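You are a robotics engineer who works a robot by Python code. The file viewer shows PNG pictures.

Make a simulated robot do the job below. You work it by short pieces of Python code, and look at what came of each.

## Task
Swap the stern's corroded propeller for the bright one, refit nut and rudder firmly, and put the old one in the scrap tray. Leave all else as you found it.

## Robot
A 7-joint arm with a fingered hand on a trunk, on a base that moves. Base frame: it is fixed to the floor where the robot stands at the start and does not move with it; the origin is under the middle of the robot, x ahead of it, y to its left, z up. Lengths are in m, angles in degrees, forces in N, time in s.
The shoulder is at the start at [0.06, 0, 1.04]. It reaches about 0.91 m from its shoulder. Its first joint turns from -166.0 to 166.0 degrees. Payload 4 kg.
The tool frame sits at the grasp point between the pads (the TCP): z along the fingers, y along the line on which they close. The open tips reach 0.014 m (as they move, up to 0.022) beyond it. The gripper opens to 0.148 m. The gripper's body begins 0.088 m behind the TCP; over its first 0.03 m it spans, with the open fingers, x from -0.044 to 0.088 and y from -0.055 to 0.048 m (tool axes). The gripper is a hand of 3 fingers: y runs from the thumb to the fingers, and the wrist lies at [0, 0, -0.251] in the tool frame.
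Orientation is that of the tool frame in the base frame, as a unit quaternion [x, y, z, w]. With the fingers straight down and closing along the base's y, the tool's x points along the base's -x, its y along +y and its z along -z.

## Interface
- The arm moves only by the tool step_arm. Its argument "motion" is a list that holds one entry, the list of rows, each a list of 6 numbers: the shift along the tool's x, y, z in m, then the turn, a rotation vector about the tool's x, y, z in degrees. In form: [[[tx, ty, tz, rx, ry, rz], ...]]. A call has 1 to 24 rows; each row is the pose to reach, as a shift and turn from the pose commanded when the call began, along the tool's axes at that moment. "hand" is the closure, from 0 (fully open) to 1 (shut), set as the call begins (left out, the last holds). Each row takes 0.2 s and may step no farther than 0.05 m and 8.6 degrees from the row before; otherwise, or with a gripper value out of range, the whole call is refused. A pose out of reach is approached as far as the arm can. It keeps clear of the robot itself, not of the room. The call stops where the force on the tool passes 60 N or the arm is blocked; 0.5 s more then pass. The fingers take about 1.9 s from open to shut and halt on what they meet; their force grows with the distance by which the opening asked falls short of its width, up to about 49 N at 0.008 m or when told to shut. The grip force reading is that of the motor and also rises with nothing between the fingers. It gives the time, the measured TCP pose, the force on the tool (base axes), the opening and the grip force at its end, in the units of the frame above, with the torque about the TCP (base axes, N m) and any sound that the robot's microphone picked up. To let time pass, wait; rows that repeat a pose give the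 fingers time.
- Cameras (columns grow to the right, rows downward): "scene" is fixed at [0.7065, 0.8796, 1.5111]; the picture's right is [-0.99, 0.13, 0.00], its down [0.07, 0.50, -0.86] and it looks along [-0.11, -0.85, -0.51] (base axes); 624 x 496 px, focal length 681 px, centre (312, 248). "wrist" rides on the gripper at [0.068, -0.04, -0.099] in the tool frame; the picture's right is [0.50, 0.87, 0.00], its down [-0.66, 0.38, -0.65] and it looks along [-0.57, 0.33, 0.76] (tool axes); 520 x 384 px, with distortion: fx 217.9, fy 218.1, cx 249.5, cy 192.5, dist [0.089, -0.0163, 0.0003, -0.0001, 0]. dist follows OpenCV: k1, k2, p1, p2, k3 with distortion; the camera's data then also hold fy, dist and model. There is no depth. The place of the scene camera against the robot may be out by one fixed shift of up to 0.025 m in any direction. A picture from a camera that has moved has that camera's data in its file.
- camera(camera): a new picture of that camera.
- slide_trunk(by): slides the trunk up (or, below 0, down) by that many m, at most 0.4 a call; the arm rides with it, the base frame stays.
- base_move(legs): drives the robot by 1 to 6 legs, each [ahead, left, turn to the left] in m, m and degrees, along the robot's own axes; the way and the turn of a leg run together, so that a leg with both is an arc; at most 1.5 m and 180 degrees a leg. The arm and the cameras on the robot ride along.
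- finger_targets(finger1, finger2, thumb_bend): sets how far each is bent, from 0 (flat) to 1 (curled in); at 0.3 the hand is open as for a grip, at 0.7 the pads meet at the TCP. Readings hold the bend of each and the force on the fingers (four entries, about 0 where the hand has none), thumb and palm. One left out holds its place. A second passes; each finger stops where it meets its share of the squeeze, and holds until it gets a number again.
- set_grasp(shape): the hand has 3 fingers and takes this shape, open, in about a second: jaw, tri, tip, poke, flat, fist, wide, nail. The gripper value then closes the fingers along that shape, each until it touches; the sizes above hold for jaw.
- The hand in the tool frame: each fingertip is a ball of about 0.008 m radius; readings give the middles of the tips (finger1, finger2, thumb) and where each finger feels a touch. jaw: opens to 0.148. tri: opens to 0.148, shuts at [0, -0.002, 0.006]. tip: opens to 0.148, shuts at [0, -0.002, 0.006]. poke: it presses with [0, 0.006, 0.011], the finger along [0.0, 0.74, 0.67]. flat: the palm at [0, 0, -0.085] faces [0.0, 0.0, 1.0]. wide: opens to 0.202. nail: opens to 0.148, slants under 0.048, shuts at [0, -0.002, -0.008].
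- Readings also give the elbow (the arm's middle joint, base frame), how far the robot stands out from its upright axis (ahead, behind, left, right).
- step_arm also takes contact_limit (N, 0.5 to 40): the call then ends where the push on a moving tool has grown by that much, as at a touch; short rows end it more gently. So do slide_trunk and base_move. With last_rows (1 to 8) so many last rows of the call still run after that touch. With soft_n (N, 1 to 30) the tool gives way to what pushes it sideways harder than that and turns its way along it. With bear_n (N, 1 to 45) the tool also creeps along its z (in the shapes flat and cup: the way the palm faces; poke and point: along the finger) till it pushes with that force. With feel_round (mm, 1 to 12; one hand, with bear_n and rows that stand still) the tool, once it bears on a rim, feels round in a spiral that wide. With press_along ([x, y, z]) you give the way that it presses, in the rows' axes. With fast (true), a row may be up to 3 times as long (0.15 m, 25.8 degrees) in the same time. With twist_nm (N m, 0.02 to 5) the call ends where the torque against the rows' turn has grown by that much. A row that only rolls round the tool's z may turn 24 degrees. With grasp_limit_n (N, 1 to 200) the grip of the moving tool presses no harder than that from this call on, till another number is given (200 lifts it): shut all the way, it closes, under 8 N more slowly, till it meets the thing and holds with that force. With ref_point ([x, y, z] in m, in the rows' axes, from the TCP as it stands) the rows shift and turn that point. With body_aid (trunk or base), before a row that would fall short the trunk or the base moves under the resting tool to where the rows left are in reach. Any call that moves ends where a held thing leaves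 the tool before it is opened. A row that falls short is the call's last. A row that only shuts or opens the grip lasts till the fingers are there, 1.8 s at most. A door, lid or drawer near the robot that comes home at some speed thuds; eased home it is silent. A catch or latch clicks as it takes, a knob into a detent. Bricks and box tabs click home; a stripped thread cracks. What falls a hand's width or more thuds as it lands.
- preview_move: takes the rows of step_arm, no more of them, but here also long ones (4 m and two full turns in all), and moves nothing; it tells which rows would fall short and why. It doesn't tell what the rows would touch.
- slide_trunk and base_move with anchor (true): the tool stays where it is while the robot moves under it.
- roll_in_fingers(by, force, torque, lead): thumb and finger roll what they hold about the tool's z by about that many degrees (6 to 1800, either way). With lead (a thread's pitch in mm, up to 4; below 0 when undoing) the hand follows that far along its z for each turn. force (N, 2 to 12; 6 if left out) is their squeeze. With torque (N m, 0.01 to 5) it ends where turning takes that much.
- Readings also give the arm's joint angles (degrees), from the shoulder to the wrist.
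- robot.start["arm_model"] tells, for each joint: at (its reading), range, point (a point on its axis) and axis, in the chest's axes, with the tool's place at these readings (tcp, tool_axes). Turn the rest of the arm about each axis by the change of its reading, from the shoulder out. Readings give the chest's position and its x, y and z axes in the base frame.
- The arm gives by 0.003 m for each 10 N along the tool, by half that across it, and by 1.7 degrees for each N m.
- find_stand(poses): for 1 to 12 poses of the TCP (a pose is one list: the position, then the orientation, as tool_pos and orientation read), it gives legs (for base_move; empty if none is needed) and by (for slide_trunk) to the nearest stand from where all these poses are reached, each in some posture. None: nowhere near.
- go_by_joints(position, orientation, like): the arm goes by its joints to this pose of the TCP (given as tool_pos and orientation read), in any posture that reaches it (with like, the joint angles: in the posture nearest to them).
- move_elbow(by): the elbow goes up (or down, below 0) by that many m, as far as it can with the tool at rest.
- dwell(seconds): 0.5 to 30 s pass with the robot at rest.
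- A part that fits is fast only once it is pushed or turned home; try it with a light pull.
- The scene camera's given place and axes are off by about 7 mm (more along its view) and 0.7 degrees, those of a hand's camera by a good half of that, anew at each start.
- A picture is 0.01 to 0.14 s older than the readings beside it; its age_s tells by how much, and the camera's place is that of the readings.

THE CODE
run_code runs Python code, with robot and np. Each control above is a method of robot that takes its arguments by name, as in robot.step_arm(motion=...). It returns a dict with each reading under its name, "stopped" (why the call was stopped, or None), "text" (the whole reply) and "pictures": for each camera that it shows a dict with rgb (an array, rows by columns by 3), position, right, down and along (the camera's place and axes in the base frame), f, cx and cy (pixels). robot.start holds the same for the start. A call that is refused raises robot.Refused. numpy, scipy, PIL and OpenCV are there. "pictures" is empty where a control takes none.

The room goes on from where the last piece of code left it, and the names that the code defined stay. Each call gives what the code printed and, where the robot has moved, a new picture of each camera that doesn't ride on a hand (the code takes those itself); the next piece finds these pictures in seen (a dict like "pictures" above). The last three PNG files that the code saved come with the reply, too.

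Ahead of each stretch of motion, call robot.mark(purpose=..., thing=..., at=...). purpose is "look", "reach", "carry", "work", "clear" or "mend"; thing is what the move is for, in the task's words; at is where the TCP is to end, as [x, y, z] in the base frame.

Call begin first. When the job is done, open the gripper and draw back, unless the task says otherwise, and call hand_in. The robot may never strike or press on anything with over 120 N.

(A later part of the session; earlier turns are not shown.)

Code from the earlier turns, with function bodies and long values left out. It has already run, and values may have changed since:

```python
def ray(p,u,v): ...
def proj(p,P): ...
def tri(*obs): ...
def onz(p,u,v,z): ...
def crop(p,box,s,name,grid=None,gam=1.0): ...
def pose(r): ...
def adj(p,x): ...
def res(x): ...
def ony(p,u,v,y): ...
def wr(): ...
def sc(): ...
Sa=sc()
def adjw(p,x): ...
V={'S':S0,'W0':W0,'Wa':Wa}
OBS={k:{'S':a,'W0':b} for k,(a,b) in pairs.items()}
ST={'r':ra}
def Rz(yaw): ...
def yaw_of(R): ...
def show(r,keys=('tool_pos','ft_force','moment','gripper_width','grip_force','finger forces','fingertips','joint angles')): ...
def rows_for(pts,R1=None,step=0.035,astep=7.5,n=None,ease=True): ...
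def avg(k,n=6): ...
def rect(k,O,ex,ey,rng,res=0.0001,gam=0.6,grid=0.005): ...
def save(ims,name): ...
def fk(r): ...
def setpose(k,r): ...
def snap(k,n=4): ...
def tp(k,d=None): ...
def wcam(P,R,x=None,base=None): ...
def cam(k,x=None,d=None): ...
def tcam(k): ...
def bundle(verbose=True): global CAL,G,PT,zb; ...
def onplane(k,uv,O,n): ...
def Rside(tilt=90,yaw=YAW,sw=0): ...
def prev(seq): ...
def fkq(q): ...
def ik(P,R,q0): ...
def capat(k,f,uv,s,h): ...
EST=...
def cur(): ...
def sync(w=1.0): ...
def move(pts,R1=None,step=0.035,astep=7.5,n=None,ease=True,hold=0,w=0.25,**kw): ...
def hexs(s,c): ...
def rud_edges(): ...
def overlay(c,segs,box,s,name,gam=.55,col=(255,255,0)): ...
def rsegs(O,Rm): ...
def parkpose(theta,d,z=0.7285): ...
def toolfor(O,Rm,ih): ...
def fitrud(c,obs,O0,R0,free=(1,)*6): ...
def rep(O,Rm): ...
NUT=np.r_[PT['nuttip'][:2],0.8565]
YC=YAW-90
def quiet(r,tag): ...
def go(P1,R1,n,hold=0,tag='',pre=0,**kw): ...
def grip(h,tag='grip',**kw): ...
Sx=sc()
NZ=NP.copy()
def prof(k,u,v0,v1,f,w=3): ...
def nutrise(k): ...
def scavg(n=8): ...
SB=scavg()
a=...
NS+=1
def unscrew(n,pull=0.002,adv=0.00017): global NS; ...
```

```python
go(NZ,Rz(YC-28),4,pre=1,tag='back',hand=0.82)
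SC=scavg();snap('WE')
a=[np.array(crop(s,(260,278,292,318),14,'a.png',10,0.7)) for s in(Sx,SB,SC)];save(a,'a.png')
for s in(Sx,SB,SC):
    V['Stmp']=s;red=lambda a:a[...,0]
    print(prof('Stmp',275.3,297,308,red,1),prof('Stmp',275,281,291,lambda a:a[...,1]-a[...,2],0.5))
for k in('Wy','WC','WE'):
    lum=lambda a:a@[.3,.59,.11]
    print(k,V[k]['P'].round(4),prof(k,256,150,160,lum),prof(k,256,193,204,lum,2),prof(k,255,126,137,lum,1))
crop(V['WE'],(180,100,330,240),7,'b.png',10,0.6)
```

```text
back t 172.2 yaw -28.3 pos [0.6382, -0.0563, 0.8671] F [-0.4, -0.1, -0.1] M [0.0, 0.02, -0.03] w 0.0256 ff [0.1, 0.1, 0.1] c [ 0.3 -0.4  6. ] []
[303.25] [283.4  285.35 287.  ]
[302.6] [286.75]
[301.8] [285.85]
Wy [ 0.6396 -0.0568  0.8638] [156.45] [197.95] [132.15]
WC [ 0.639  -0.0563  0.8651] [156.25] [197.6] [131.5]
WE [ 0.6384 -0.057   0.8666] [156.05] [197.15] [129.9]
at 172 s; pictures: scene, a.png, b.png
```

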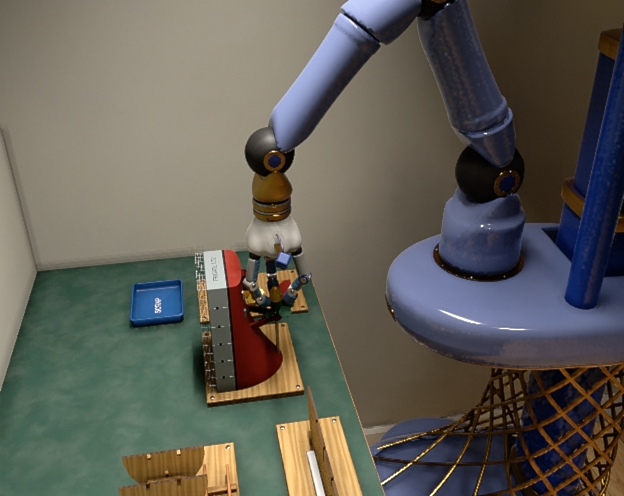

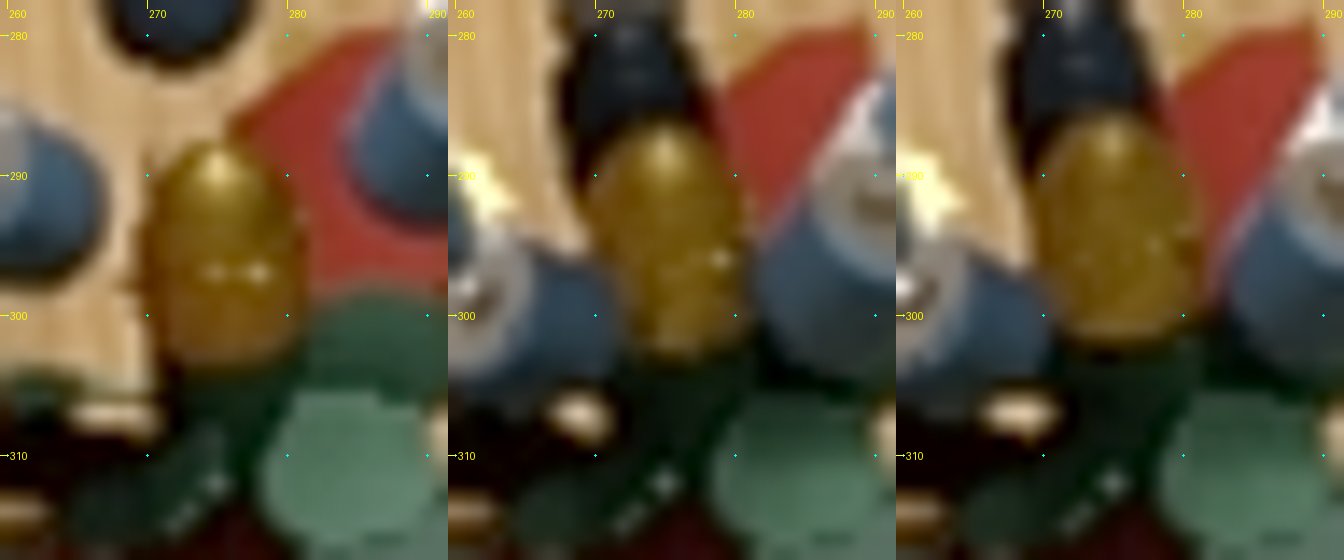

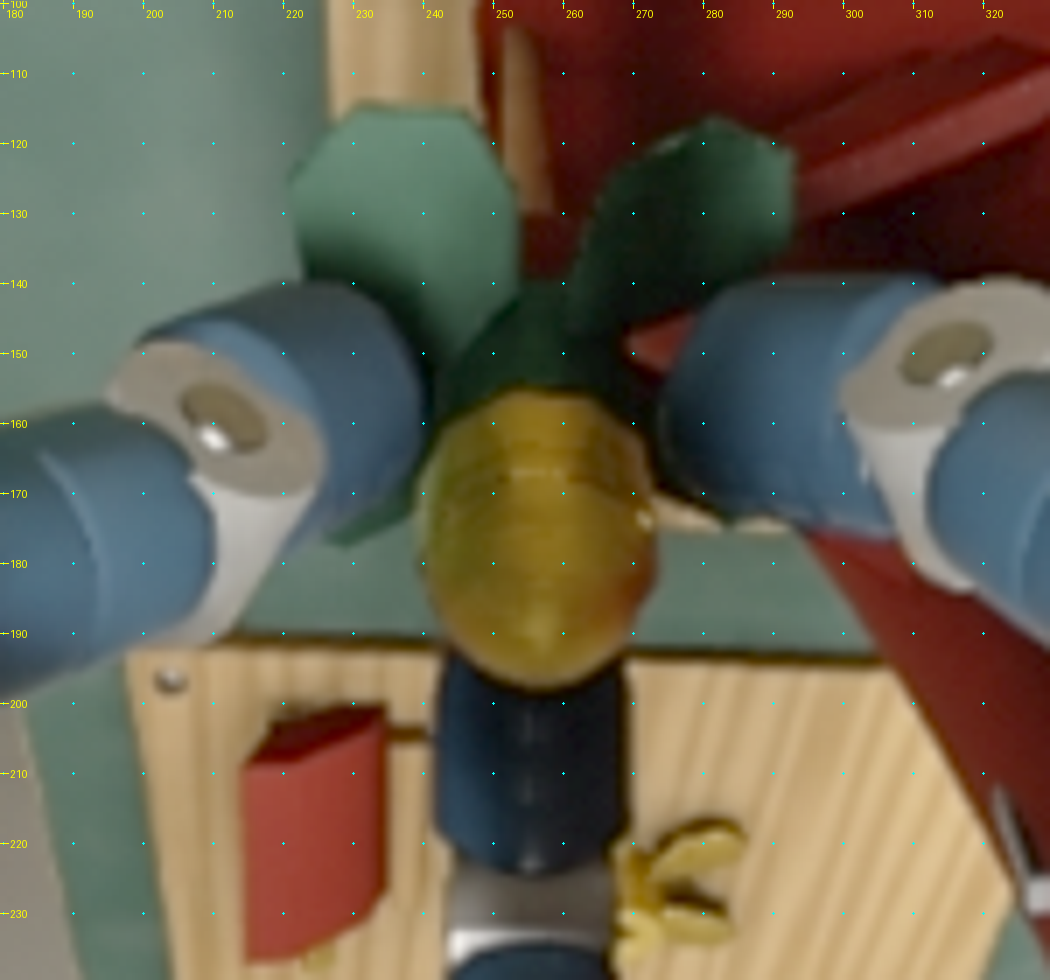

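```python
def turn1(pull=0.002,adv=0.00016):
    global NS
    r=go(NZ+[0,0,pull],Rz(YC+30),4,pre=1,hold=2,tag='turn',hand=0.9,grasp_limit_n=9,twist_nm=0.2)
    NS+=1;NZ[2]+=adv
    snap('WB',2);m=nutrise('WB');print('   stroke',NS,m)
    return r['stopped'] or np.linalg.norm(r['mean force'])<0.9 or 'heard' in r['text']
robot.mark(purpose='work',thing='nut',at=(NZ+[0,0,0.002]).tolist())
if not turn1():
    for i in range(5):
        go(NZ,Rz(YC-28),4,pre=1,tag='back',hand=0.82)
        if turn1(): break
crop(V['WB'],(180,100,330,240),7,'a.png',10,0.6)
```

```text
turn t 173.9 yaw 30.3 pos [0.6376, -0.0569, 0.8677] F [-1.38, -0.84, -4.95] M [0.01, 0.0, 0.0] w 0.0203 ff [6.1, 6.9, 6.4] c [-1.3 -0.2  5.1] []
   stroke 20 (array([195.95]), array([128.65]), np.float64(67.29999999999998))
back t 176.4 yaw -28.1 pos [0.6381, -0.0568, 0.8675] F [-0.6, -0.8, 0.0] M [-0.03, -0.04, -0.02] w 0.0269 ff [0.1, 0.1, 0.0] c [ 0.1 -0.4  5.9] []
turn t 178.2 yaw 30.1 pos [0.6377, -0.0573, 0.868] F [-0.59, -0.76, -3.07] M [0.0, -0.02, 0.02] w 0.0202 ff [4.9, 6.2, 6.5] c [-0.1 -0.1  5. ] []
   stroke 21 (array([195.65]), array([128.3]), np.float64(67.35))
back t 181.0 yaw -27.9 pos [0.6385, -0.056, 0.8668] F [-0.3, 1.0, -0.3] M [0.0, -0.01, 0.01] w 0.0273 ff [0.0, 0.0, 0.0] c [-0.6  0.1  6.2] []
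turn t 182.9 yaw 30.4 pos [0.6379, -0.0574, 0.8672] F [-1.49, -1.48, -3.05] M [-0.03, 0.02, -0.03] w 0.0194 ff [5.7, 7.3, 6.7] c [-1.1 -0.3  5.4] []
   stroke 22 (array([196.2]), array([128.85]), np.float64(67.35))
back t 185.1 yaw -28.3 pos [0.6375, -0.0569, 0.8669] F [-0.7, -0.2, -0.5] M [0.0, 0.01, -0.04] w 0.0265 ff [0.0, 0.1, 0.1] c [0.2 0.2 5.9] []
turn t 187.2 yaw 30.0 pos [0.637, -0.0585, 0.8681] F [-1.08, -1.33, -3.49] M [0.01, 0.03, 0.0] w 0.0193 ff [5.6, 6.2, 6.6] c [-0.5 -0.7  5. ] []
   stroke 23 (array([195.65]), array([128.5]), np.float64(67.15))
back t 189.8 yaw -28.1 pos [0.6398, -0.0579, 0.8684] F [-0.3, -0.2, -0.3] M [-0.03, 0.01, -0.02] w 0.0275 ff [0.1, 0.0, 0.0] c [-0.7 -0.   5.6] []
turn t 191.7 yaw 30.1 pos [0.6393, -0.0583, 0.8684] F [-1.39, -1.98, -2.2] M [-0.01, 0.05, -0.06] w 0.0207 ff [4.7, 6.4, 6.0] c [-0.1 -0.5  4.7] []
   stroke 24 (array([196.1]), array([128.6]), np.float64(67.5))
back t 194.0 yaw -27.9 pos [0.6401, -0.0577, 0.8686] F [0.5, 0.0, 0.0] M [-0.05, -0.01, -0.02] w 0.0263 ff [0.1, 0.0, 0.1] c [0.6 0.3 5.9] []
turn t 196.2 yaw 30.0 pos [0.6386, -0.0568, 0.8692] F [-0.25, -0.27, -0.32] M [-0.03, -0.01, 0.01] w 0.0204 ff [3.3, 5.0, 4.6] c [-0.6  0.4  4.8] []
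   stroke 25 (array([196.9]), array([127.85]), np.float64(69.05000000000001))
at 196 s; pictures: scene, a.png
```

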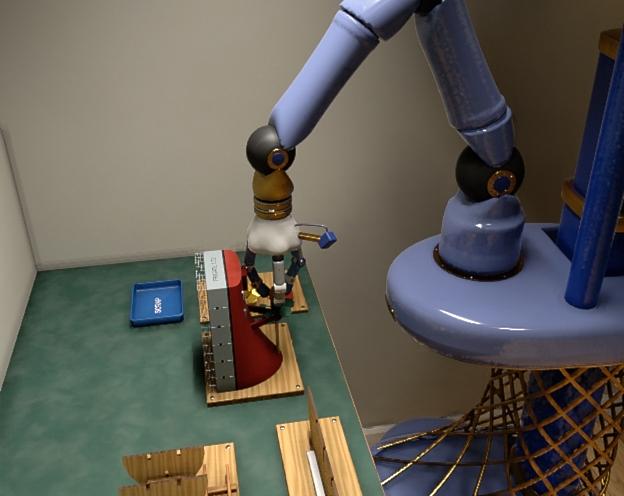

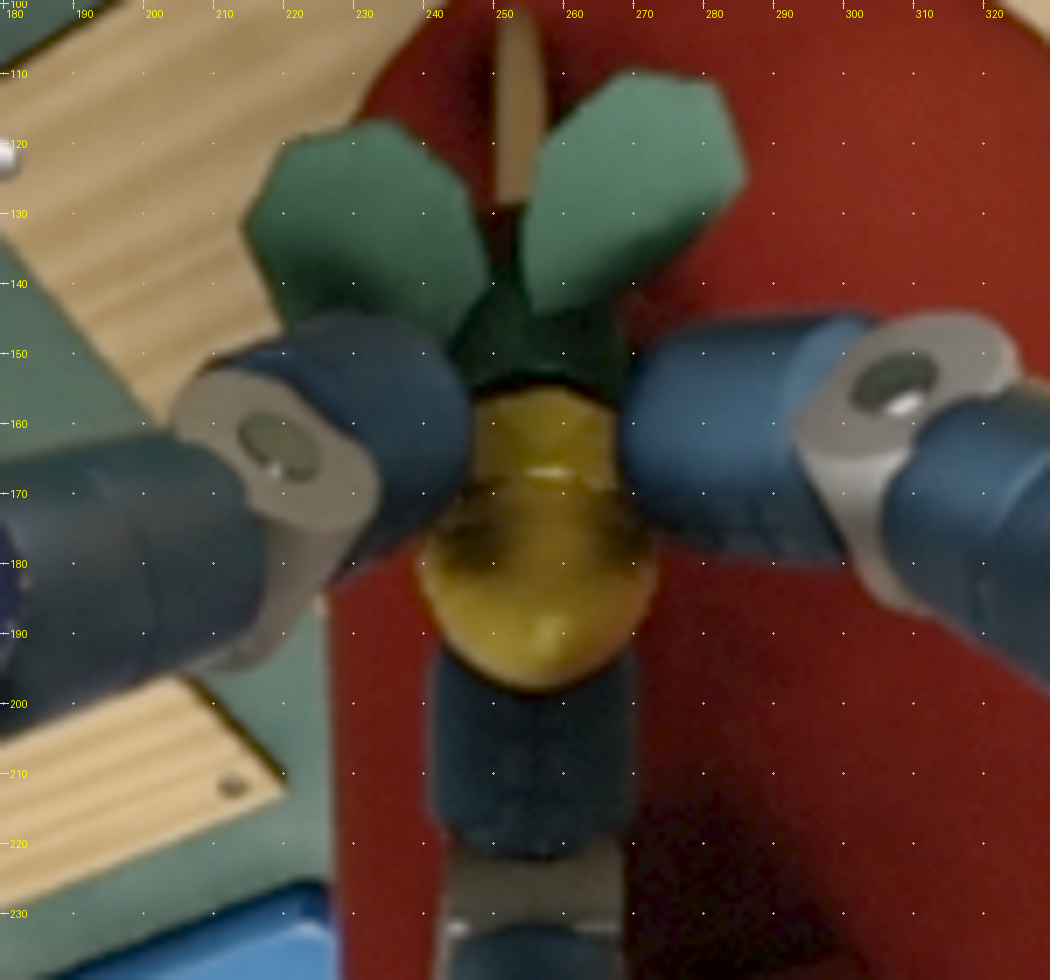

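```python
OFFP=tp('WB')[0].copy();EST['P']=(EST['P']+OFFP)/2;print(OFFP,EST['P'],ST['r']['fingertips'])
RU=Rz(YC+28)
NB=np.array([0.748,-0.300,0.7283])
robot.mark(purpose='carry',thing='nut',at=(NB+[0,0,0.014]).tolist())
move(EST['P']+[0,0,0.028],RU,step=0.008,contact_limit=3)
snap('WF');crop(V['WF'],(180,80,330,240),7,'a.png',10,0.6)
SF=scavg();crop(SF,(240,250,320,330),11,'b.png',10,0.7)
```

```text
[ 0.6381064  -0.05649219  0.86946377] [ 0.63813223 -0.05711992  0.86903189] [[0.014, 0.0075, 0.0047], [-0.0162, 0.0091, 0.0049], [0.0003, -0.0155, 0.0047]]
t 197.8 stopped: None yaw -58.92 z-axis [ 0.0045 -0.0002 -1.    ]
  tool_pos [0.6355, -0.0579, 0.8981]; ft_force [-0.2, 0.6, -0.7]; moment [-0.02, 0.02, -0.02]; gripper_width 0.0205; grip_force 6.1; finger forces [3.4, 5.1, 0.0, 0.0, 4.8, 0.0]; fingertips [[0.014, 0.0075, 0.0047], [-0.0162, 0.0091, 0.0049], [0.0003, -0.0155, 0.0047]]; joint angles [-1.1, 14.6, 8.4, 121.4, -3.0, 44.0, -19.9]
  >> touch: [[0.0071, 0.0048, 0.005], [-0.0111, 0.0045, 0.0055], [-0.0014, -0.0098, 0.0046]]
  >> joints allow a turn about the tool's z of: [250.0, -210.0]
  meas-target mm [-2.6 -0.8  1.1]
at 198 s; pictures: scene, a.png, b.png
```

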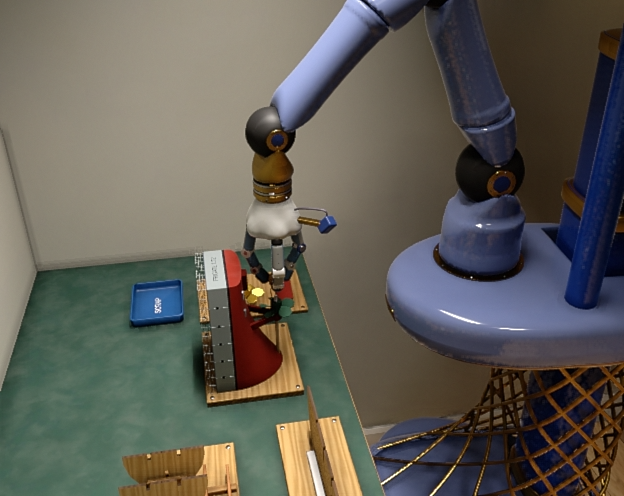

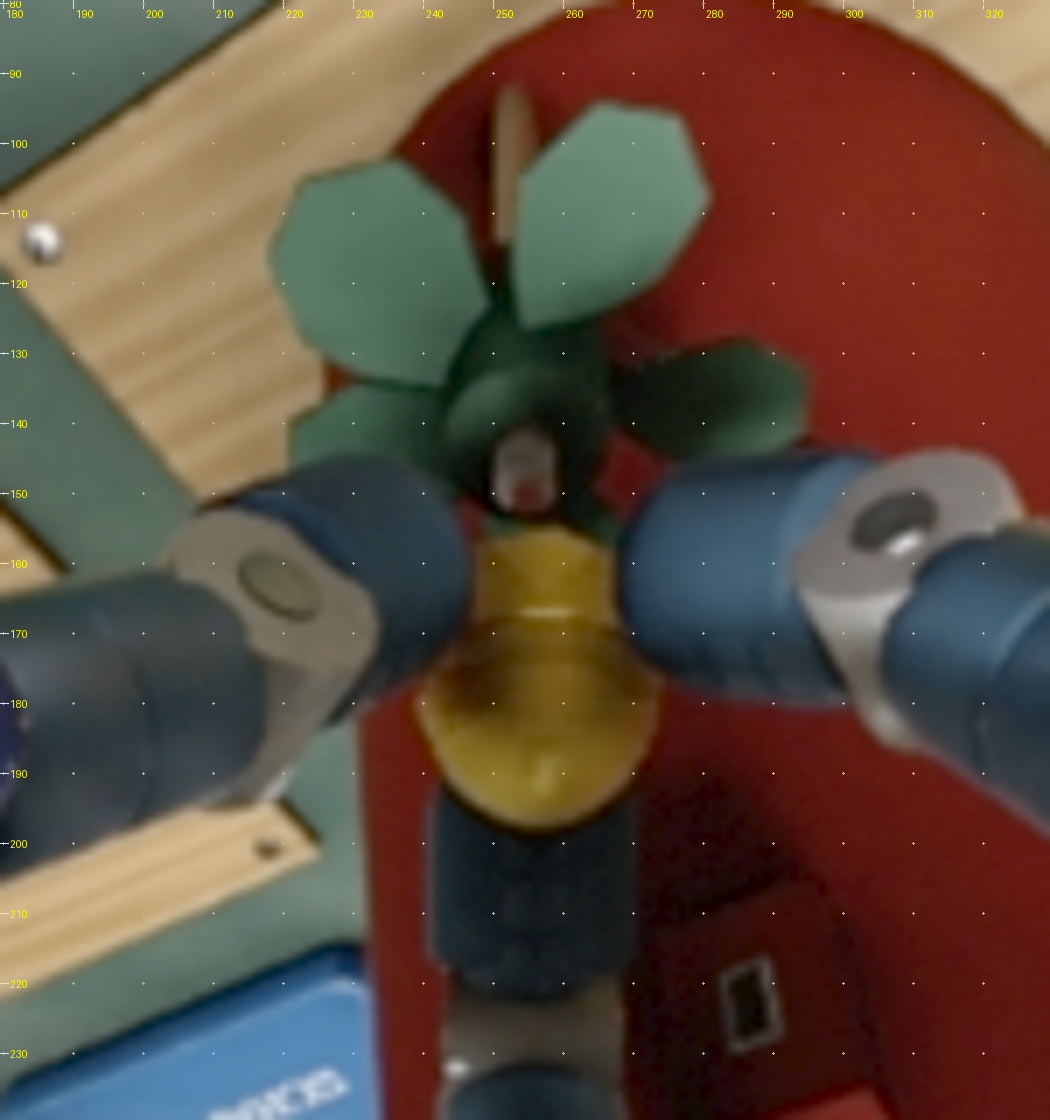

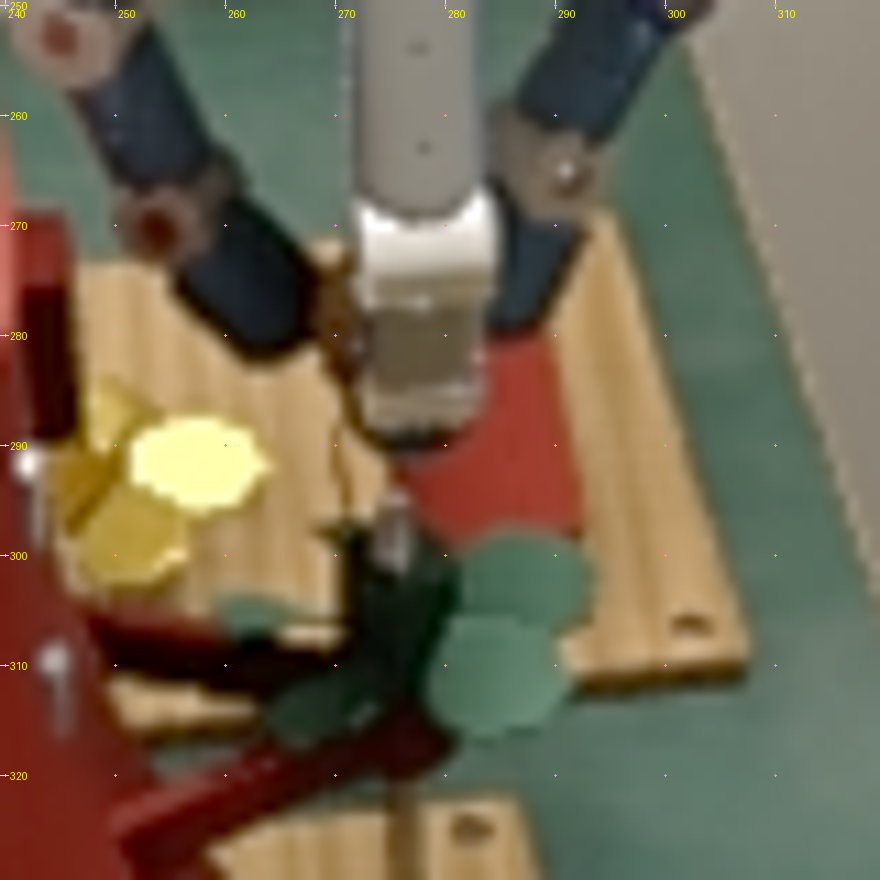

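```python
sync(0.5)
robot.mark(purpose='carry',thing='nut',at=(NB+[0,0,0.0135]).tolist())
move([[0.628,-0.10,0.905],[0.655,-0.19,0.88],[0.725,-0.28,0.80],NB+[0,0,0.021]],RU,step=0.032)
snap('WG')
move(NB+[0,0,0.009],RU,step=0.0015,ease=False,contact_limit=2)
snap('WH');crop(V['WH'],(130,40,370,260),5,'a.png',20,0.6);print(V['WH']['P'])
```

```text
t 201.0 stopped: None yaw -59.33 z-axis [-0.0042  0.0047 -1.    ]
  tool_pos [0.7494, -0.3012, 0.7482]; ft_force [-0.6, 1.2, -0.2]; moment [0.0, -0.03, -0.04]; gripper_width 0.0204; grip_force 6.2; finger forces [3.2, 5.8, 0.1, 0.0, 5.7, 0.0]; fingertips [[0.014, 0.0075, 0.0047], [-0.0147, 0.009, 0.0047], [-0.0004, -0.0152, 0.0045]]; joint angles [22.4, 50.5, 1.5, 89.9, -1.6, 39.9, -51.2]
  >> touch: [[0.0088, 0.0057, 0.0052], [-0.0106, 0.0048, 0.005], [-0.0012, -0.0102, 0.005]]
  >> joints allow a turn about the tool's z of: [270.0, -160.0]
  meas-target mm [ 1.4 -1.2 -1.1]
t 202.8 stopped: stopped in row 7: the force on the tool changed by as much as was asked; the commanded pose now lies on the row's line, as far along as the tool got yaw -59.33 z-axis [-0.0035  0.002  -1.    ]
  tool_pos [0.7484, -0.3001, 0.742]; ft_force [-0.5, -0.4, 0.6]; moment [-0.02, 0.02, 0.03]; gripper_width 0.0198; grip_force 6.4; finger forces [3.0, 5.8, 0.1, 0.0, 7.0, 0.0]; fingertips [[0.014, 0.0075, 0.0047], [-0.0147, 0.009, 0.0047], [-0.0004, -0.0152, 0.0045]]; joint angles [22.3, 51.1, 1.4, 90.1, -1.6, 39.1, -51.0]
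  >> touch: [[0.0091, 0.0046, 0.0046], [-0.0109, 0.0057, 0.0055], [-0.0008, -0.011, 0.0068]]
  >> joints allow a turn about the tool's z of: [270.0, -160.0]
  >> stopped in row 7: the force on the tool changed by as much as was asked; the commanded pose now lies on the row's line, as far along as the tool got
  meas-target mm [ 0.4 -0.1  4.7]
[ 0.74839519 -0.30002111  0.74196369]
at 203 s; pictures: scene, a.png
```

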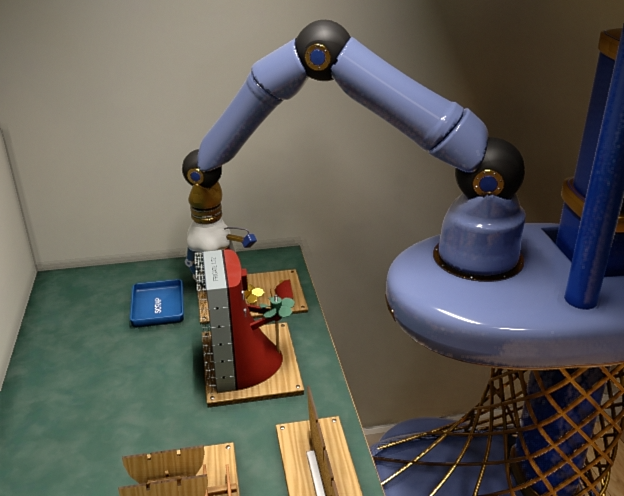

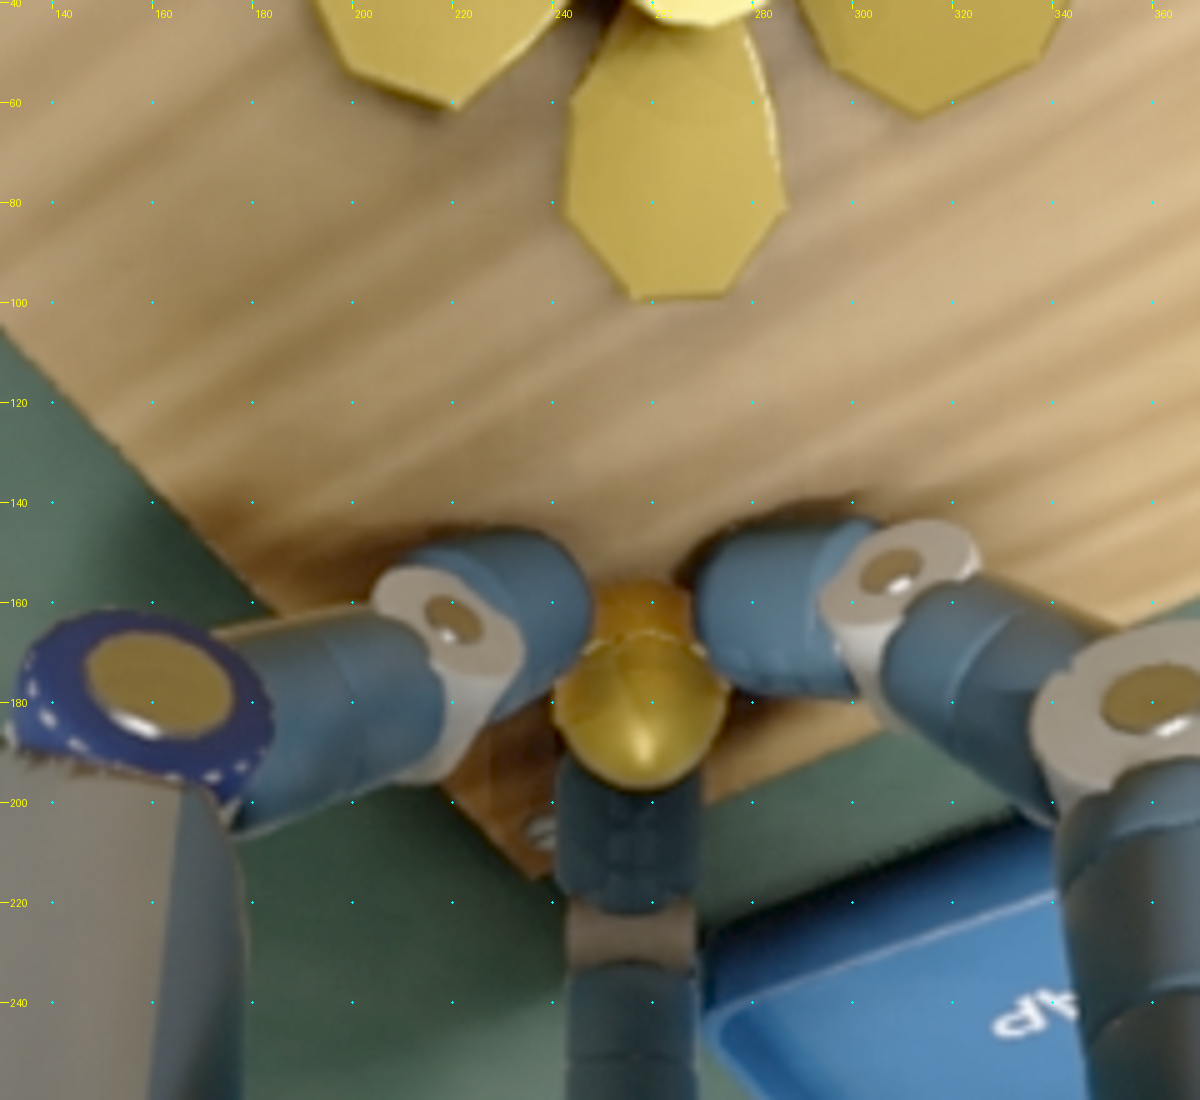

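```python
NUTPARK=EST['P'].copy()
robot.mark(purpose='clear',thing='nut',at=(NUTPARK+[0,0,0.04]).tolist())
go(NUTPARK+[0,0,0.0012],RU,1,tag='open',hand=0.79,hold=1)
snap('WI')
move(NUTPARK+[-0.002,0.002,0.045],RU,step=0.025)
snap('WJ');crop(V['WJ'],(150,0,370,220),5,'a.png',20,0.8)
HUB=np.r_[NUT[:2],0.8505]
robot.mark(purpose='reach',thing='corroded propeller',at=(HUB+[0,0,0.004]).tolist())
move([[0.70,-0.25,0.85],[0.645,-0.16,0.895],[0.634,-0.085,0.898],HUB+[0,0,0.028]],RU,step=0.032,hand=0.81)
snap('WK');crop(V['WK'],(180,80,330,240),7,'b.png',10,0.6)
```

```text
open t 203.7 yaw 27.9 pos [0.7476, -0.3002, 0.744] F [0.8, -0.3, 0.6] M [0.02, 0.02, -0.02] w 0.0258 ff [0.0, 0.1, 0.0] c [-0.   0.1  5.6] []
t 204.8 stopped: None yaw -59.33 z-axis [ 0.0055  0.0015 -1.    ]
  tool_pos [0.7474, -0.2974, 0.7871]; ft_force [0.1, 0.3, 0.1]; moment [0.06, 0.0, 0.01]; gripper_width 0.0323; grip_force 0.1; finger forces [0.0, 0.1, 0.0, 0.0, 0.1, 0.0]; fingertips [[0.0204, 0.0102, 0.0065], [-0.0214, 0.0114, 0.0059], [0.0001, -0.0237, 0.006]]; joint angles [22.4, 45.1, 1.7, 92.1, -1.6, 42.5, -50.9]
  >> joints allow a turn about the tool's z of: [270.0, -160.0]
  meas-target mm [1.  0.7 0.1]
t 207.7 stopped: None yaw -59.23 z-axis [ 0.0008 -0.0027 -1.    ]
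  tool_pos [0.6373, -0.0551, 0.8771]; ft_force [0.6, -0.3, -0.2]; moment [0.0, -0.03, -0.01]; gripper_width 0.0278; grip_force 0.0; finger forces [0.0, 0.0, 0.1, 0.0, 0.0, 0.1]; fingertips [[0.0193, 0.0117, 0.0058], [-0.0185, 0.0115, 0.0059], [0.0002, -0.0216, 0.0061]]; joint angles [-1.5, 17.1, 8.3, 122.3, -3.9, 40.7, -18.5]
  >> joints allow a turn about the tool's z of: [250.0, -210.0]
  meas-target mm [-0.9  2.6 -1.4]
at 208 s; pictures: scene, a.png, b.png
```

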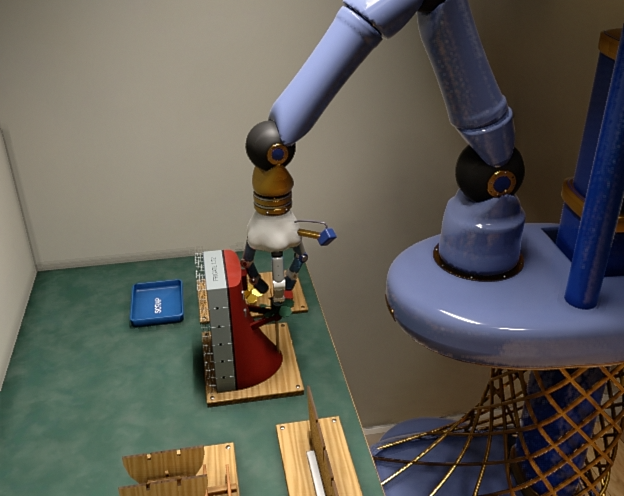

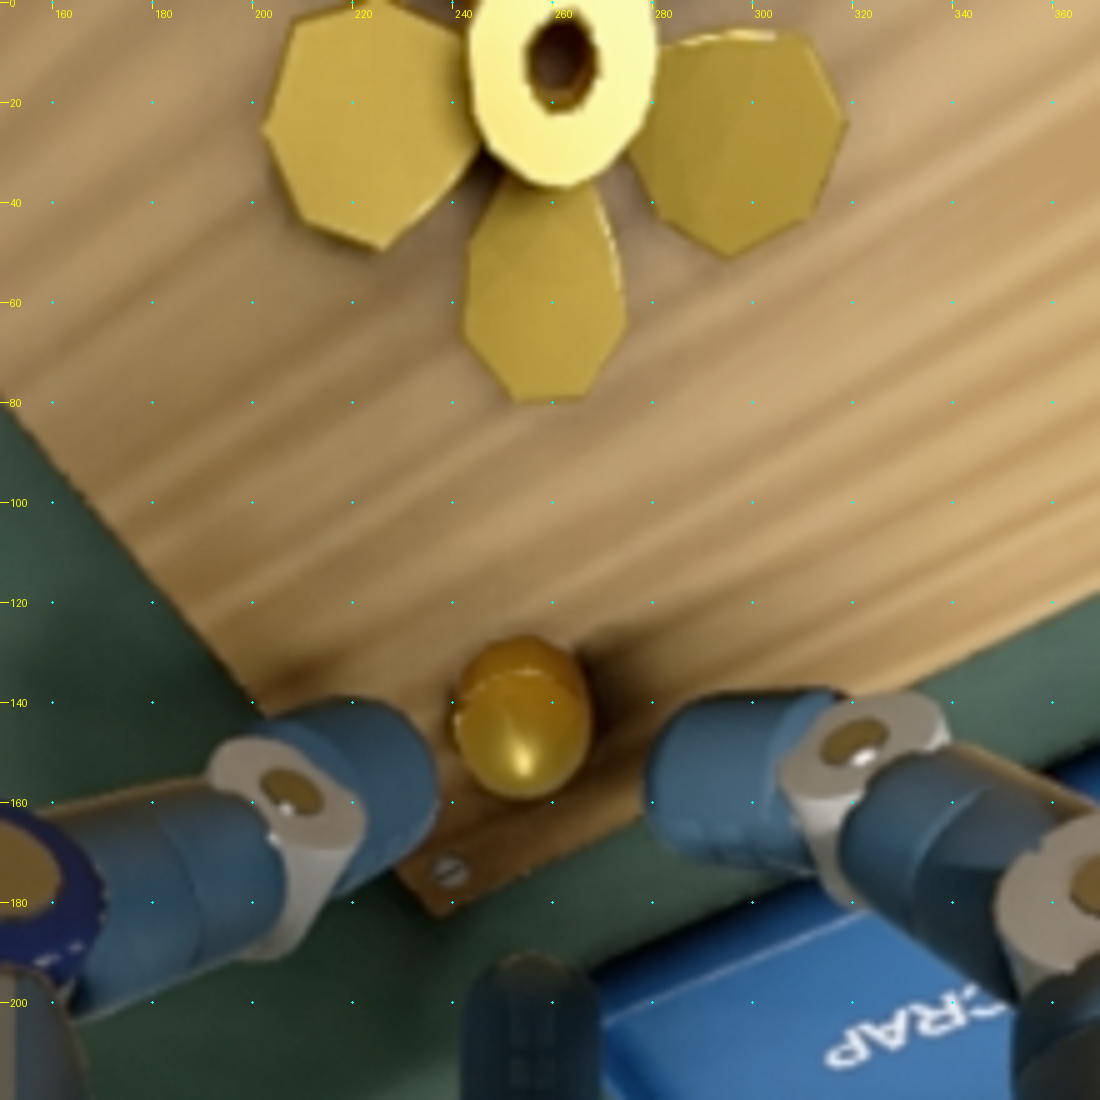

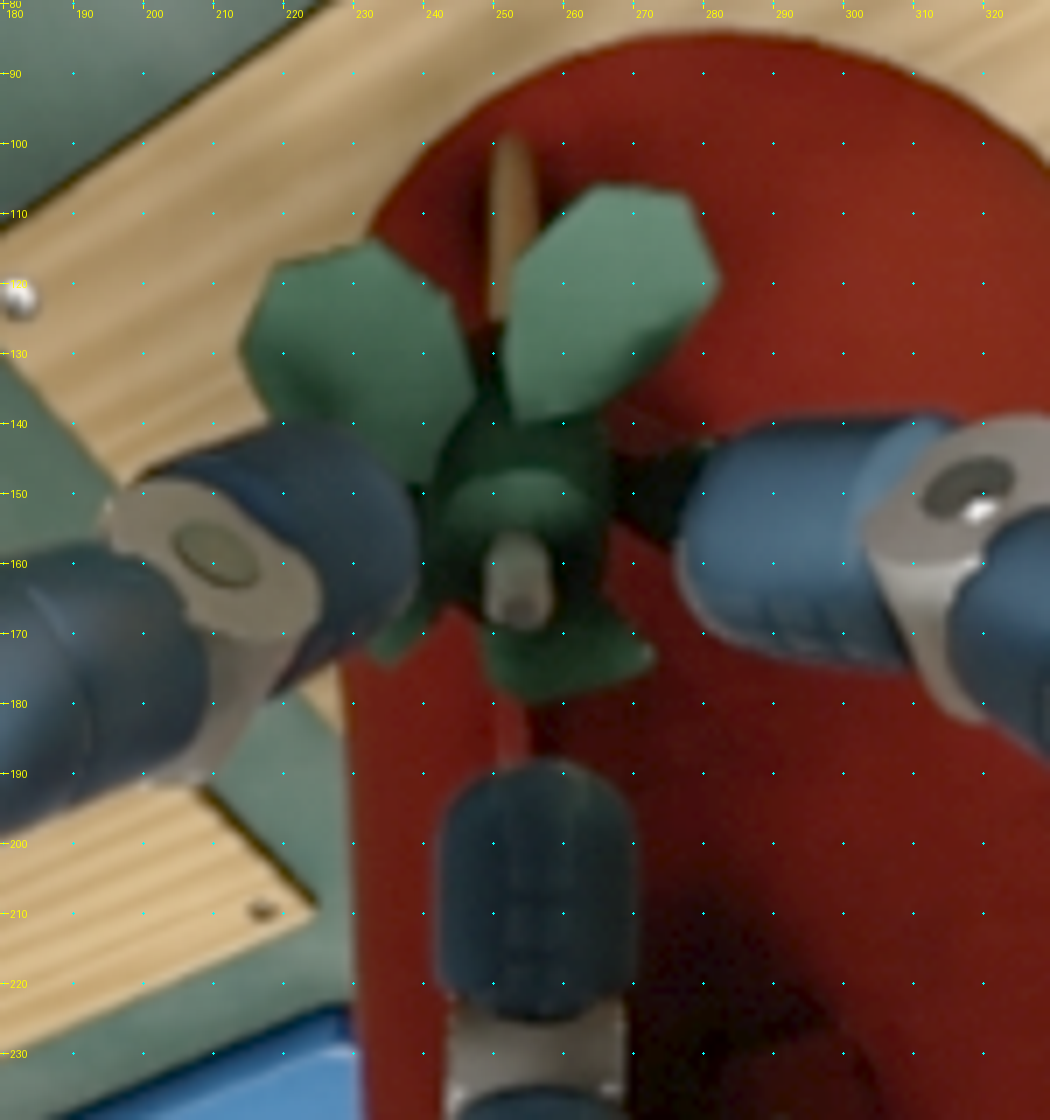

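```python
OBS['stud']={'WK':(253.4,166),'WF':(254.8,149.5),'S':(275.2,295)}
OBS['parts FR']['WK']=(217,209.8);OBS['stern NR']['WK']=(181.8,122.3);OBS['parts FR']['WF']=(217.7,200.8);OBS['stern NR']['WF']=(185.6,114.2);OBS['slot']['WF']=(286.6,223.2)
OBS['newhole']['WJ']=(261.8,11.7);OBS['parts FR']['WJ']=(239.3,173.7)
bundle(False)
for k in('stud','nuttip','newhole','slot'):print(k,PT[k].round(4),{v:(proj(cam(v),PT[k])[0]-uv).round(1).tolist() for v,uv in OBS[k].items()})
def fix(k,uv,X):
    d=np.array(X)-onz(cam(k),*uv,X[2]);P=tp(k)[0]+d;print('true pos',P.round(4),'d',(d*1000).round(1),'est was',EST['P'].round(4));return P
NUT[:2]=(PT['nuttip'][:2]*2+PT['stud'][:2])/3;HUB=np.r_[NUT[:2],0.8505];STUD=np.r_[NUT[:2],0.8595]
EST['P']=fix('WK',(253.4,166),STUD)
robot.mark(purpose='reach',thing='corroded propeller',at=(HUB+[0,0,0.003]).tolist())
move(HUB+[0,0,0.010],RU,step=0.01,w=0)
move(HUB+[0,0,0.000],RU,step=0.0015,ease=False,contact_limit=2,w=0)
snap('WL');crop(V['WL'],(180,100,330,240),7,'a.png',10,0.6);print(V['WL']['P'])
```

```text
CAL [-0.0056  0.0076 -0.0058 -0.0013 -0.0062 -0.0058 -0.0043  0.0004 -0.0067 -0.0128  0.0004 -0.0101] zb 0.7285 cost 808.2 sd [0.0002 0.0005 0.0005 0.0015 0.0012 0.0011 0.0007] G [ 0.0668 -0.0467  0.0087  0.0785 -0.0148  0.0081  0.0061]
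stud [ 0.6385 -0.059   0.8585] {'WK': [-0.0, -0.1], 'WF': [0.0, 0.1], 'S': [-0.0, -0.1]}
nuttip [ 0.6382 -0.0577  0.8739] {'S': [0.2, -0.1], 'Wb': [0.5, 0.0], 'Wc': [-0.2, -0.5], 'We': [-0.0, 0.5], 'Wr': [-0.1, 0.0]}
newhole [ 0.682  -0.2595  0.7459] {'Wa': [0.2, -0.3], 'Wb': [0.1, -0.2], 'Wn': [0.2, 0.0], 'Wr': [-0.0, 0.1], 'Wq': [0.2, 0.0], 'WJ': [-0.0, 0.0]}
slot [ 0.6851 -0.057   0.8961] {'Wr': [-0.1, 0.0], 'Wm': [-0.2, 0.2], 'WF': [0.2, -0.2]}
true pos [ 0.6375 -0.0552  0.8777] d [0.3 0.6 0. ] est was [ 0.6379 -0.0571  0.8782]
t 208.7 stopped: None yaw -59.23 z-axis [ 0.0027  0.0008 -1.    ]
  tool_pos [0.6391, -0.0602, 0.8598]; ft_force [-0.4, -0.2, -0.4]; moment [0.05, -0.03, 0.02]; gripper_width 0.0278; grip_force 0.0; finger forces [0.0, 0.0, 0.0, 0.1, 0.0, 0.1]; fingertips [[0.0193, 0.0117, 0.0058], [-0.0185, 0.0115, 0.0059], [0.0002, -0.0216, 0.0061]]; joint angles [-1.1, 19.4, 7.9, 123.0, -4.3, 37.8, -18.9]
  >> joints allow a turn about the tool's z of: [250.0, -210.0]
  meas-target mm [ 0.8 -2.1 -0.7]
t 210.0 stopped: stopped in row 4: the force on the tool changed by as much as was asked; the commanded pose now lies on the row's line, as far along as the tool got yaw -59.23 z-axis [ 0.0027  0.0008 -1.    ]
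  tool_pos [0.6382, -0.0606, 0.8573]; ft_force [1.3, 0.1, 1.1]; moment [0.03, -0.06, -0.03]; gripper_width 0.0281; grip_force 0.0; finger forces [0.7, 0.0, 0.1, 0.1, 0.1, 0.1]; fingertips [[0.0193, 0.0117, 0.0058], [-0.0185, 0.0115, 0.0059], [0.0002, -0.0216, 0.0061]]; joint angles [-1.1, 19.9, 7.8, 123.1, -4.4, 37.2, -18.9]
  >> touch: [[0.0166, 0.0135, 0.0155], -, -]
  >> joints allow a turn about the tool's z of: [250.0, -210.0]
  >> stopped in row 4: the force on the tool changed by as much as was asked; the commanded pose now lies on the row's line, as far along as the tool got
  meas-target mm [-0.1 -2.5  6.8]
[ 0.63859494 -0.06065276  0.85703276]
at 210 s; pictures: scene, a.png
```

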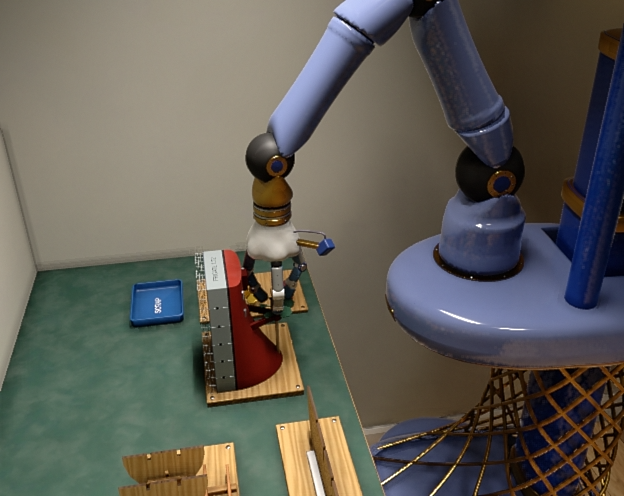

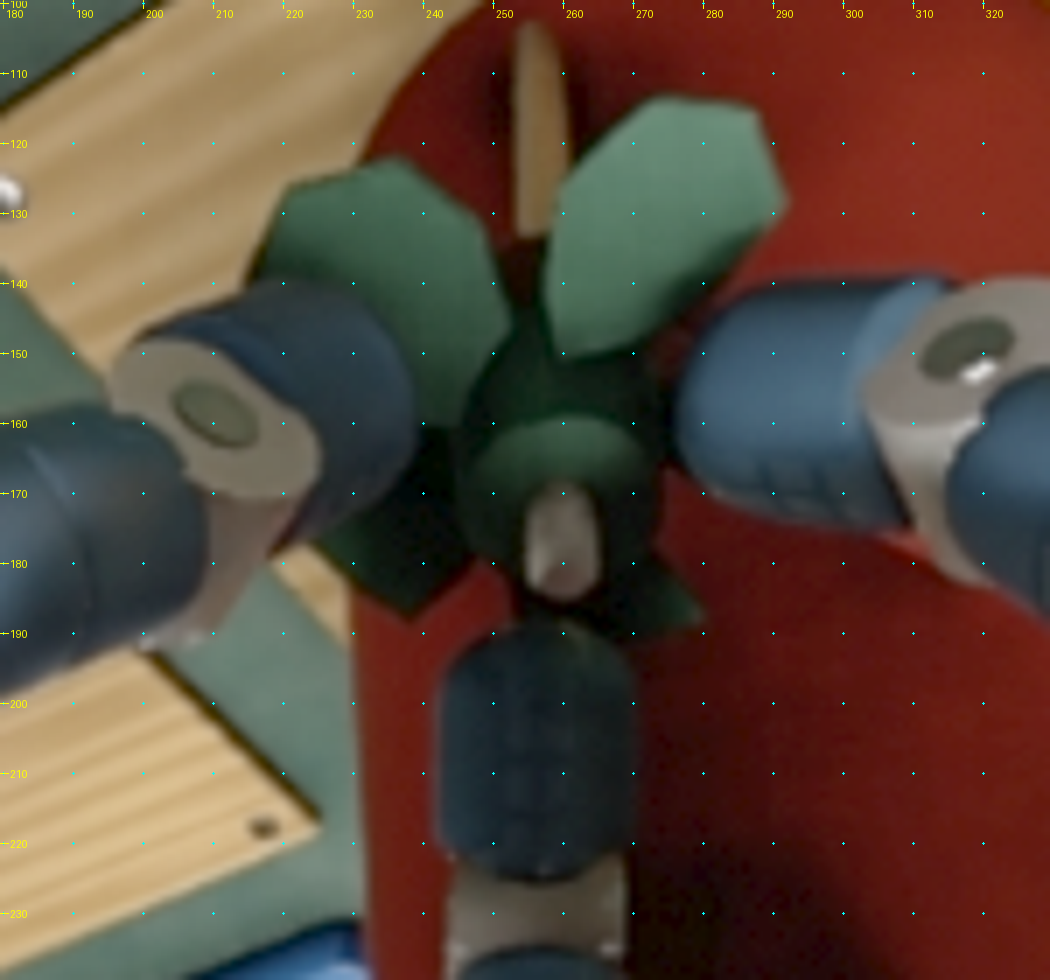

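```python
for k in('WK','WF'):
    print(k,[(n,proj(cam(k),PT[n])[0].round(1).tolist()) for n in('parts FR','parts FL','stern NR')])
    OBS['parts FL'][k]=OBS['parts FR'].pop(k)
bundle(False)
for k in('stud','nuttip','newhole','slot'):print(k,PT[k].round(4))
NUT[:2]=(PT['nuttip'][:2]*2+PT['stud'][:2])/3;HUB=np.r_[NUT[:2],0.8505];STUD=np.r_[NUT[:2],0.859]
EST['P']=fix('WL',(259.9,180.5),STUD)
go(HUB+[0,0,0.0062],RU,2,tag='centre',hand=0.845)
go(HUB+[0,0,0.003],RU,3,hold=1,tag='press',contact_limit=10);print(ST['r']['fingertips'],ST['r'].get('touch'))
grip(0.915,grasp_limit_n=10);print(ST['r']['fingertips'],ST['r'].get('touch'))
snap('WM');crop(V['WM'],(180,100,330,240),7,'a.png',10,0.6);print(V['WM']['P'])
```

```text
WK [('parts FR', [160.3, 234.7]), ('parts FL', [217.1, 209.3]), ('stern NR', [182.1, 121.9])]
WF [('parts FR', [163.0, 225.8]), ('parts FL', [218.2, 200.5]), ('stern NR', [186.1, 114.3])]
CAL [-0.0054  0.0072 -0.0058 -0.0011 -0.0054 -0.0056 -0.0044  0.0007 -0.0065 -0.0111  0.0013 -0.01  ] zb 0.7286 cost 100.3 sd [0.0002 0.0005 0.0005 0.0014 0.0012 0.0011 0.0007] G [ 0.0667 -0.0466  0.0085  0.0784 -0.0148  0.0079  0.0061]
stud [ 0.6384 -0.0587  0.8586]
nuttip [ 0.6381 -0.0578  0.8739]
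newhole [ 0.6821 -0.2597  0.7457]
slot [ 0.685  -0.0569  0.8961]
true pos [ 0.6386 -0.0601  0.857 ] d [0.  0.5 0. ] est was [ 0.6382 -0.0606  0.8573]
centre t 210.9 yaw 27.9 pos [0.6383, -0.0583, 0.8587] F [0.7, 0.0, 6.3] M [0.04, -0.02, 0.0] w 0.0238 ff [3.4, 3.2, 2.0] c [ 0.1 -0.7  2.9] []
press t 212.2 yaw 27.9 pos [0.6381, -0.0599, 0.8564] F [0.2, 0.3, 5.1] M [-0.11, 0.04, 0.0] w 0.0238 ff [3.7, 4.4, 5.3] c [ 0.  -0.3  4.2] []
[[0.0133, 0.0078, 0.0045], [-0.0131, 0.0076, 0.0043], [-0.0001, -0.0162, 0.0038]] [[0.0079, 0.0046, 0.0045], [-0.008, 0.0046, 0.0041], [-0.0017, -0.0124, 0.0075]]
grip t 212.6 yaw 27.9 pos [0.638, -0.0599, 0.8563] F [-0.03, -0.01, 4.88] M [-0.09, 0.04, -0.01] w 0.0236 ff [5.7, 6.8, 8.1] c [ 0.3 -0.6  4. ] []
[[0.0133, 0.007, 0.0038], [-0.0123, 0.0066, 0.0044], [-0.0002, -0.0154, 0.0037]] [[0.0078, 0.0049, 0.0048], [-0.0078, 0.0053, 0.004], [-0.0024, -0.012, 0.0073]]
[ 0.63820453 -0.05937575  0.85555213]
at 213 s; pictures: scene, a.png
```

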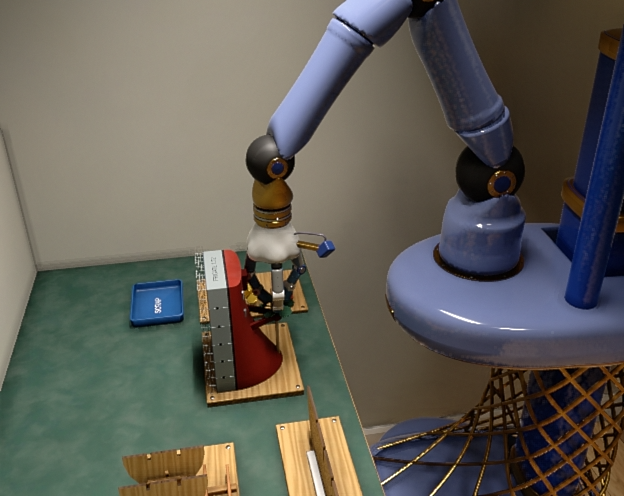

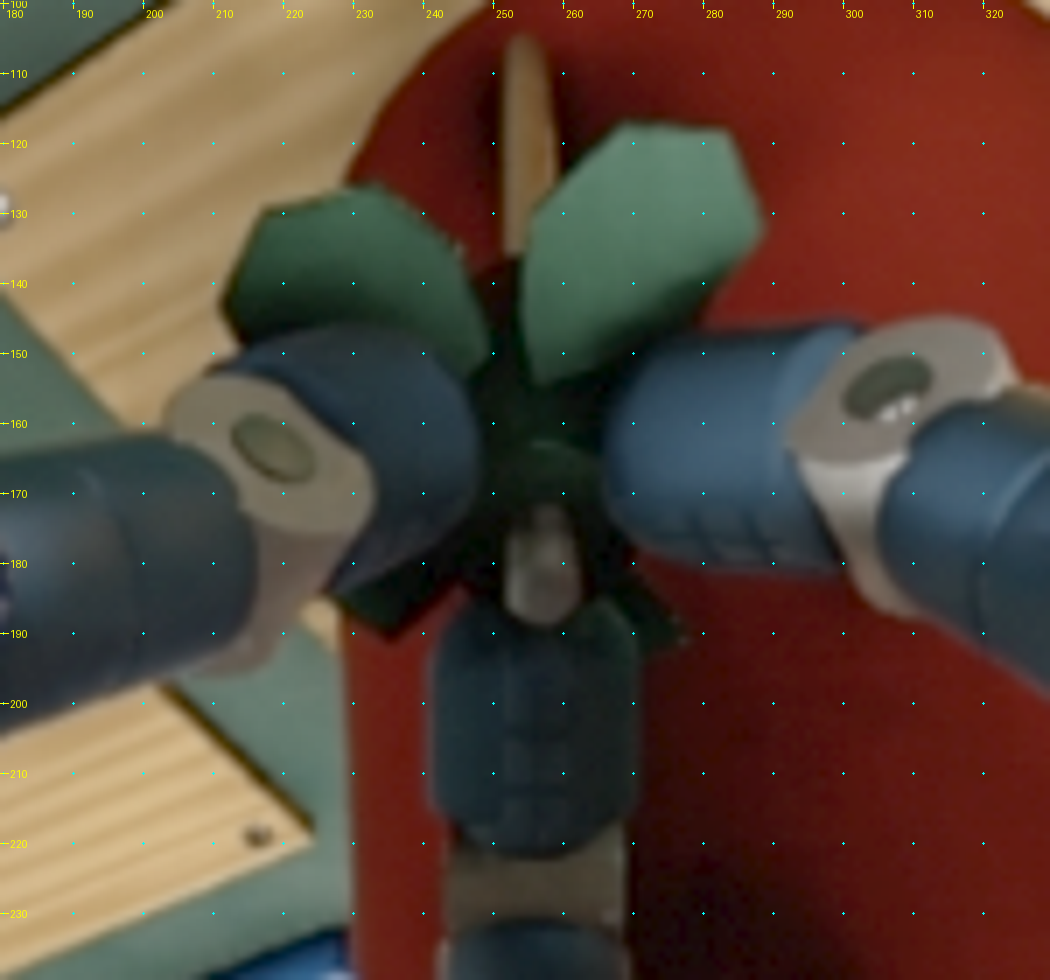

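```python
c=tcam('WM')
for z in(.002,.003,.004,.005,.006):print(z,proj(c,[0.0078,-0.0045-.0005,z]).round(1))
robot.mark(purpose='work',thing='corroded propeller',at=(HUB+[0,0,0.042]).tolist())
go(HUB+[0,0,0.012],RU,5,hold=2,tag='lift');print(ST['r']['fingertips'],ST['r'].get('touch'))
snap('WN');crop(V['WN'],(180,100,330,240),7,'a.png',10,0.6);print(V['WN']['P'])
SN=scavg();crop(SN,(240,260,320,330),11,'b.png',10,0.7)
```

```text
0.002 [[256.9 165.7]]
0.003 [[256.8 164.7]]
0.004 [[256.8 163.8]]
0.005 [[256.8 162.8]]
0.006 [[256.7 161.9]]
lift t 214.5 yaw 27.9 pos [0.6397, -0.0571, 0.8614] F [0.04, 0.13, -0.45] M [0.04, 0.01, 0.01] w 0.0173 ff [4.5, 3.4, 2.1] c [0.3 0.2 2.4] ['stopped in row 7: the held thing left the tool; the commanded pose is now the measured one']
[[0.0091, 0.0059, 0.0027], [-0.0079, 0.004, 0.0019], [-0.0003, -0.0094, 0.0026]] [[0.007, 0.0053, 0.0117], [-0.0023, 0.0015, 0.0019], [-0.0012, -0.0069, 0.0071]]
[ 0.63924649 -0.05742903  0.86175951]
at 215 s; pictures: scene, a.png, b.png
```

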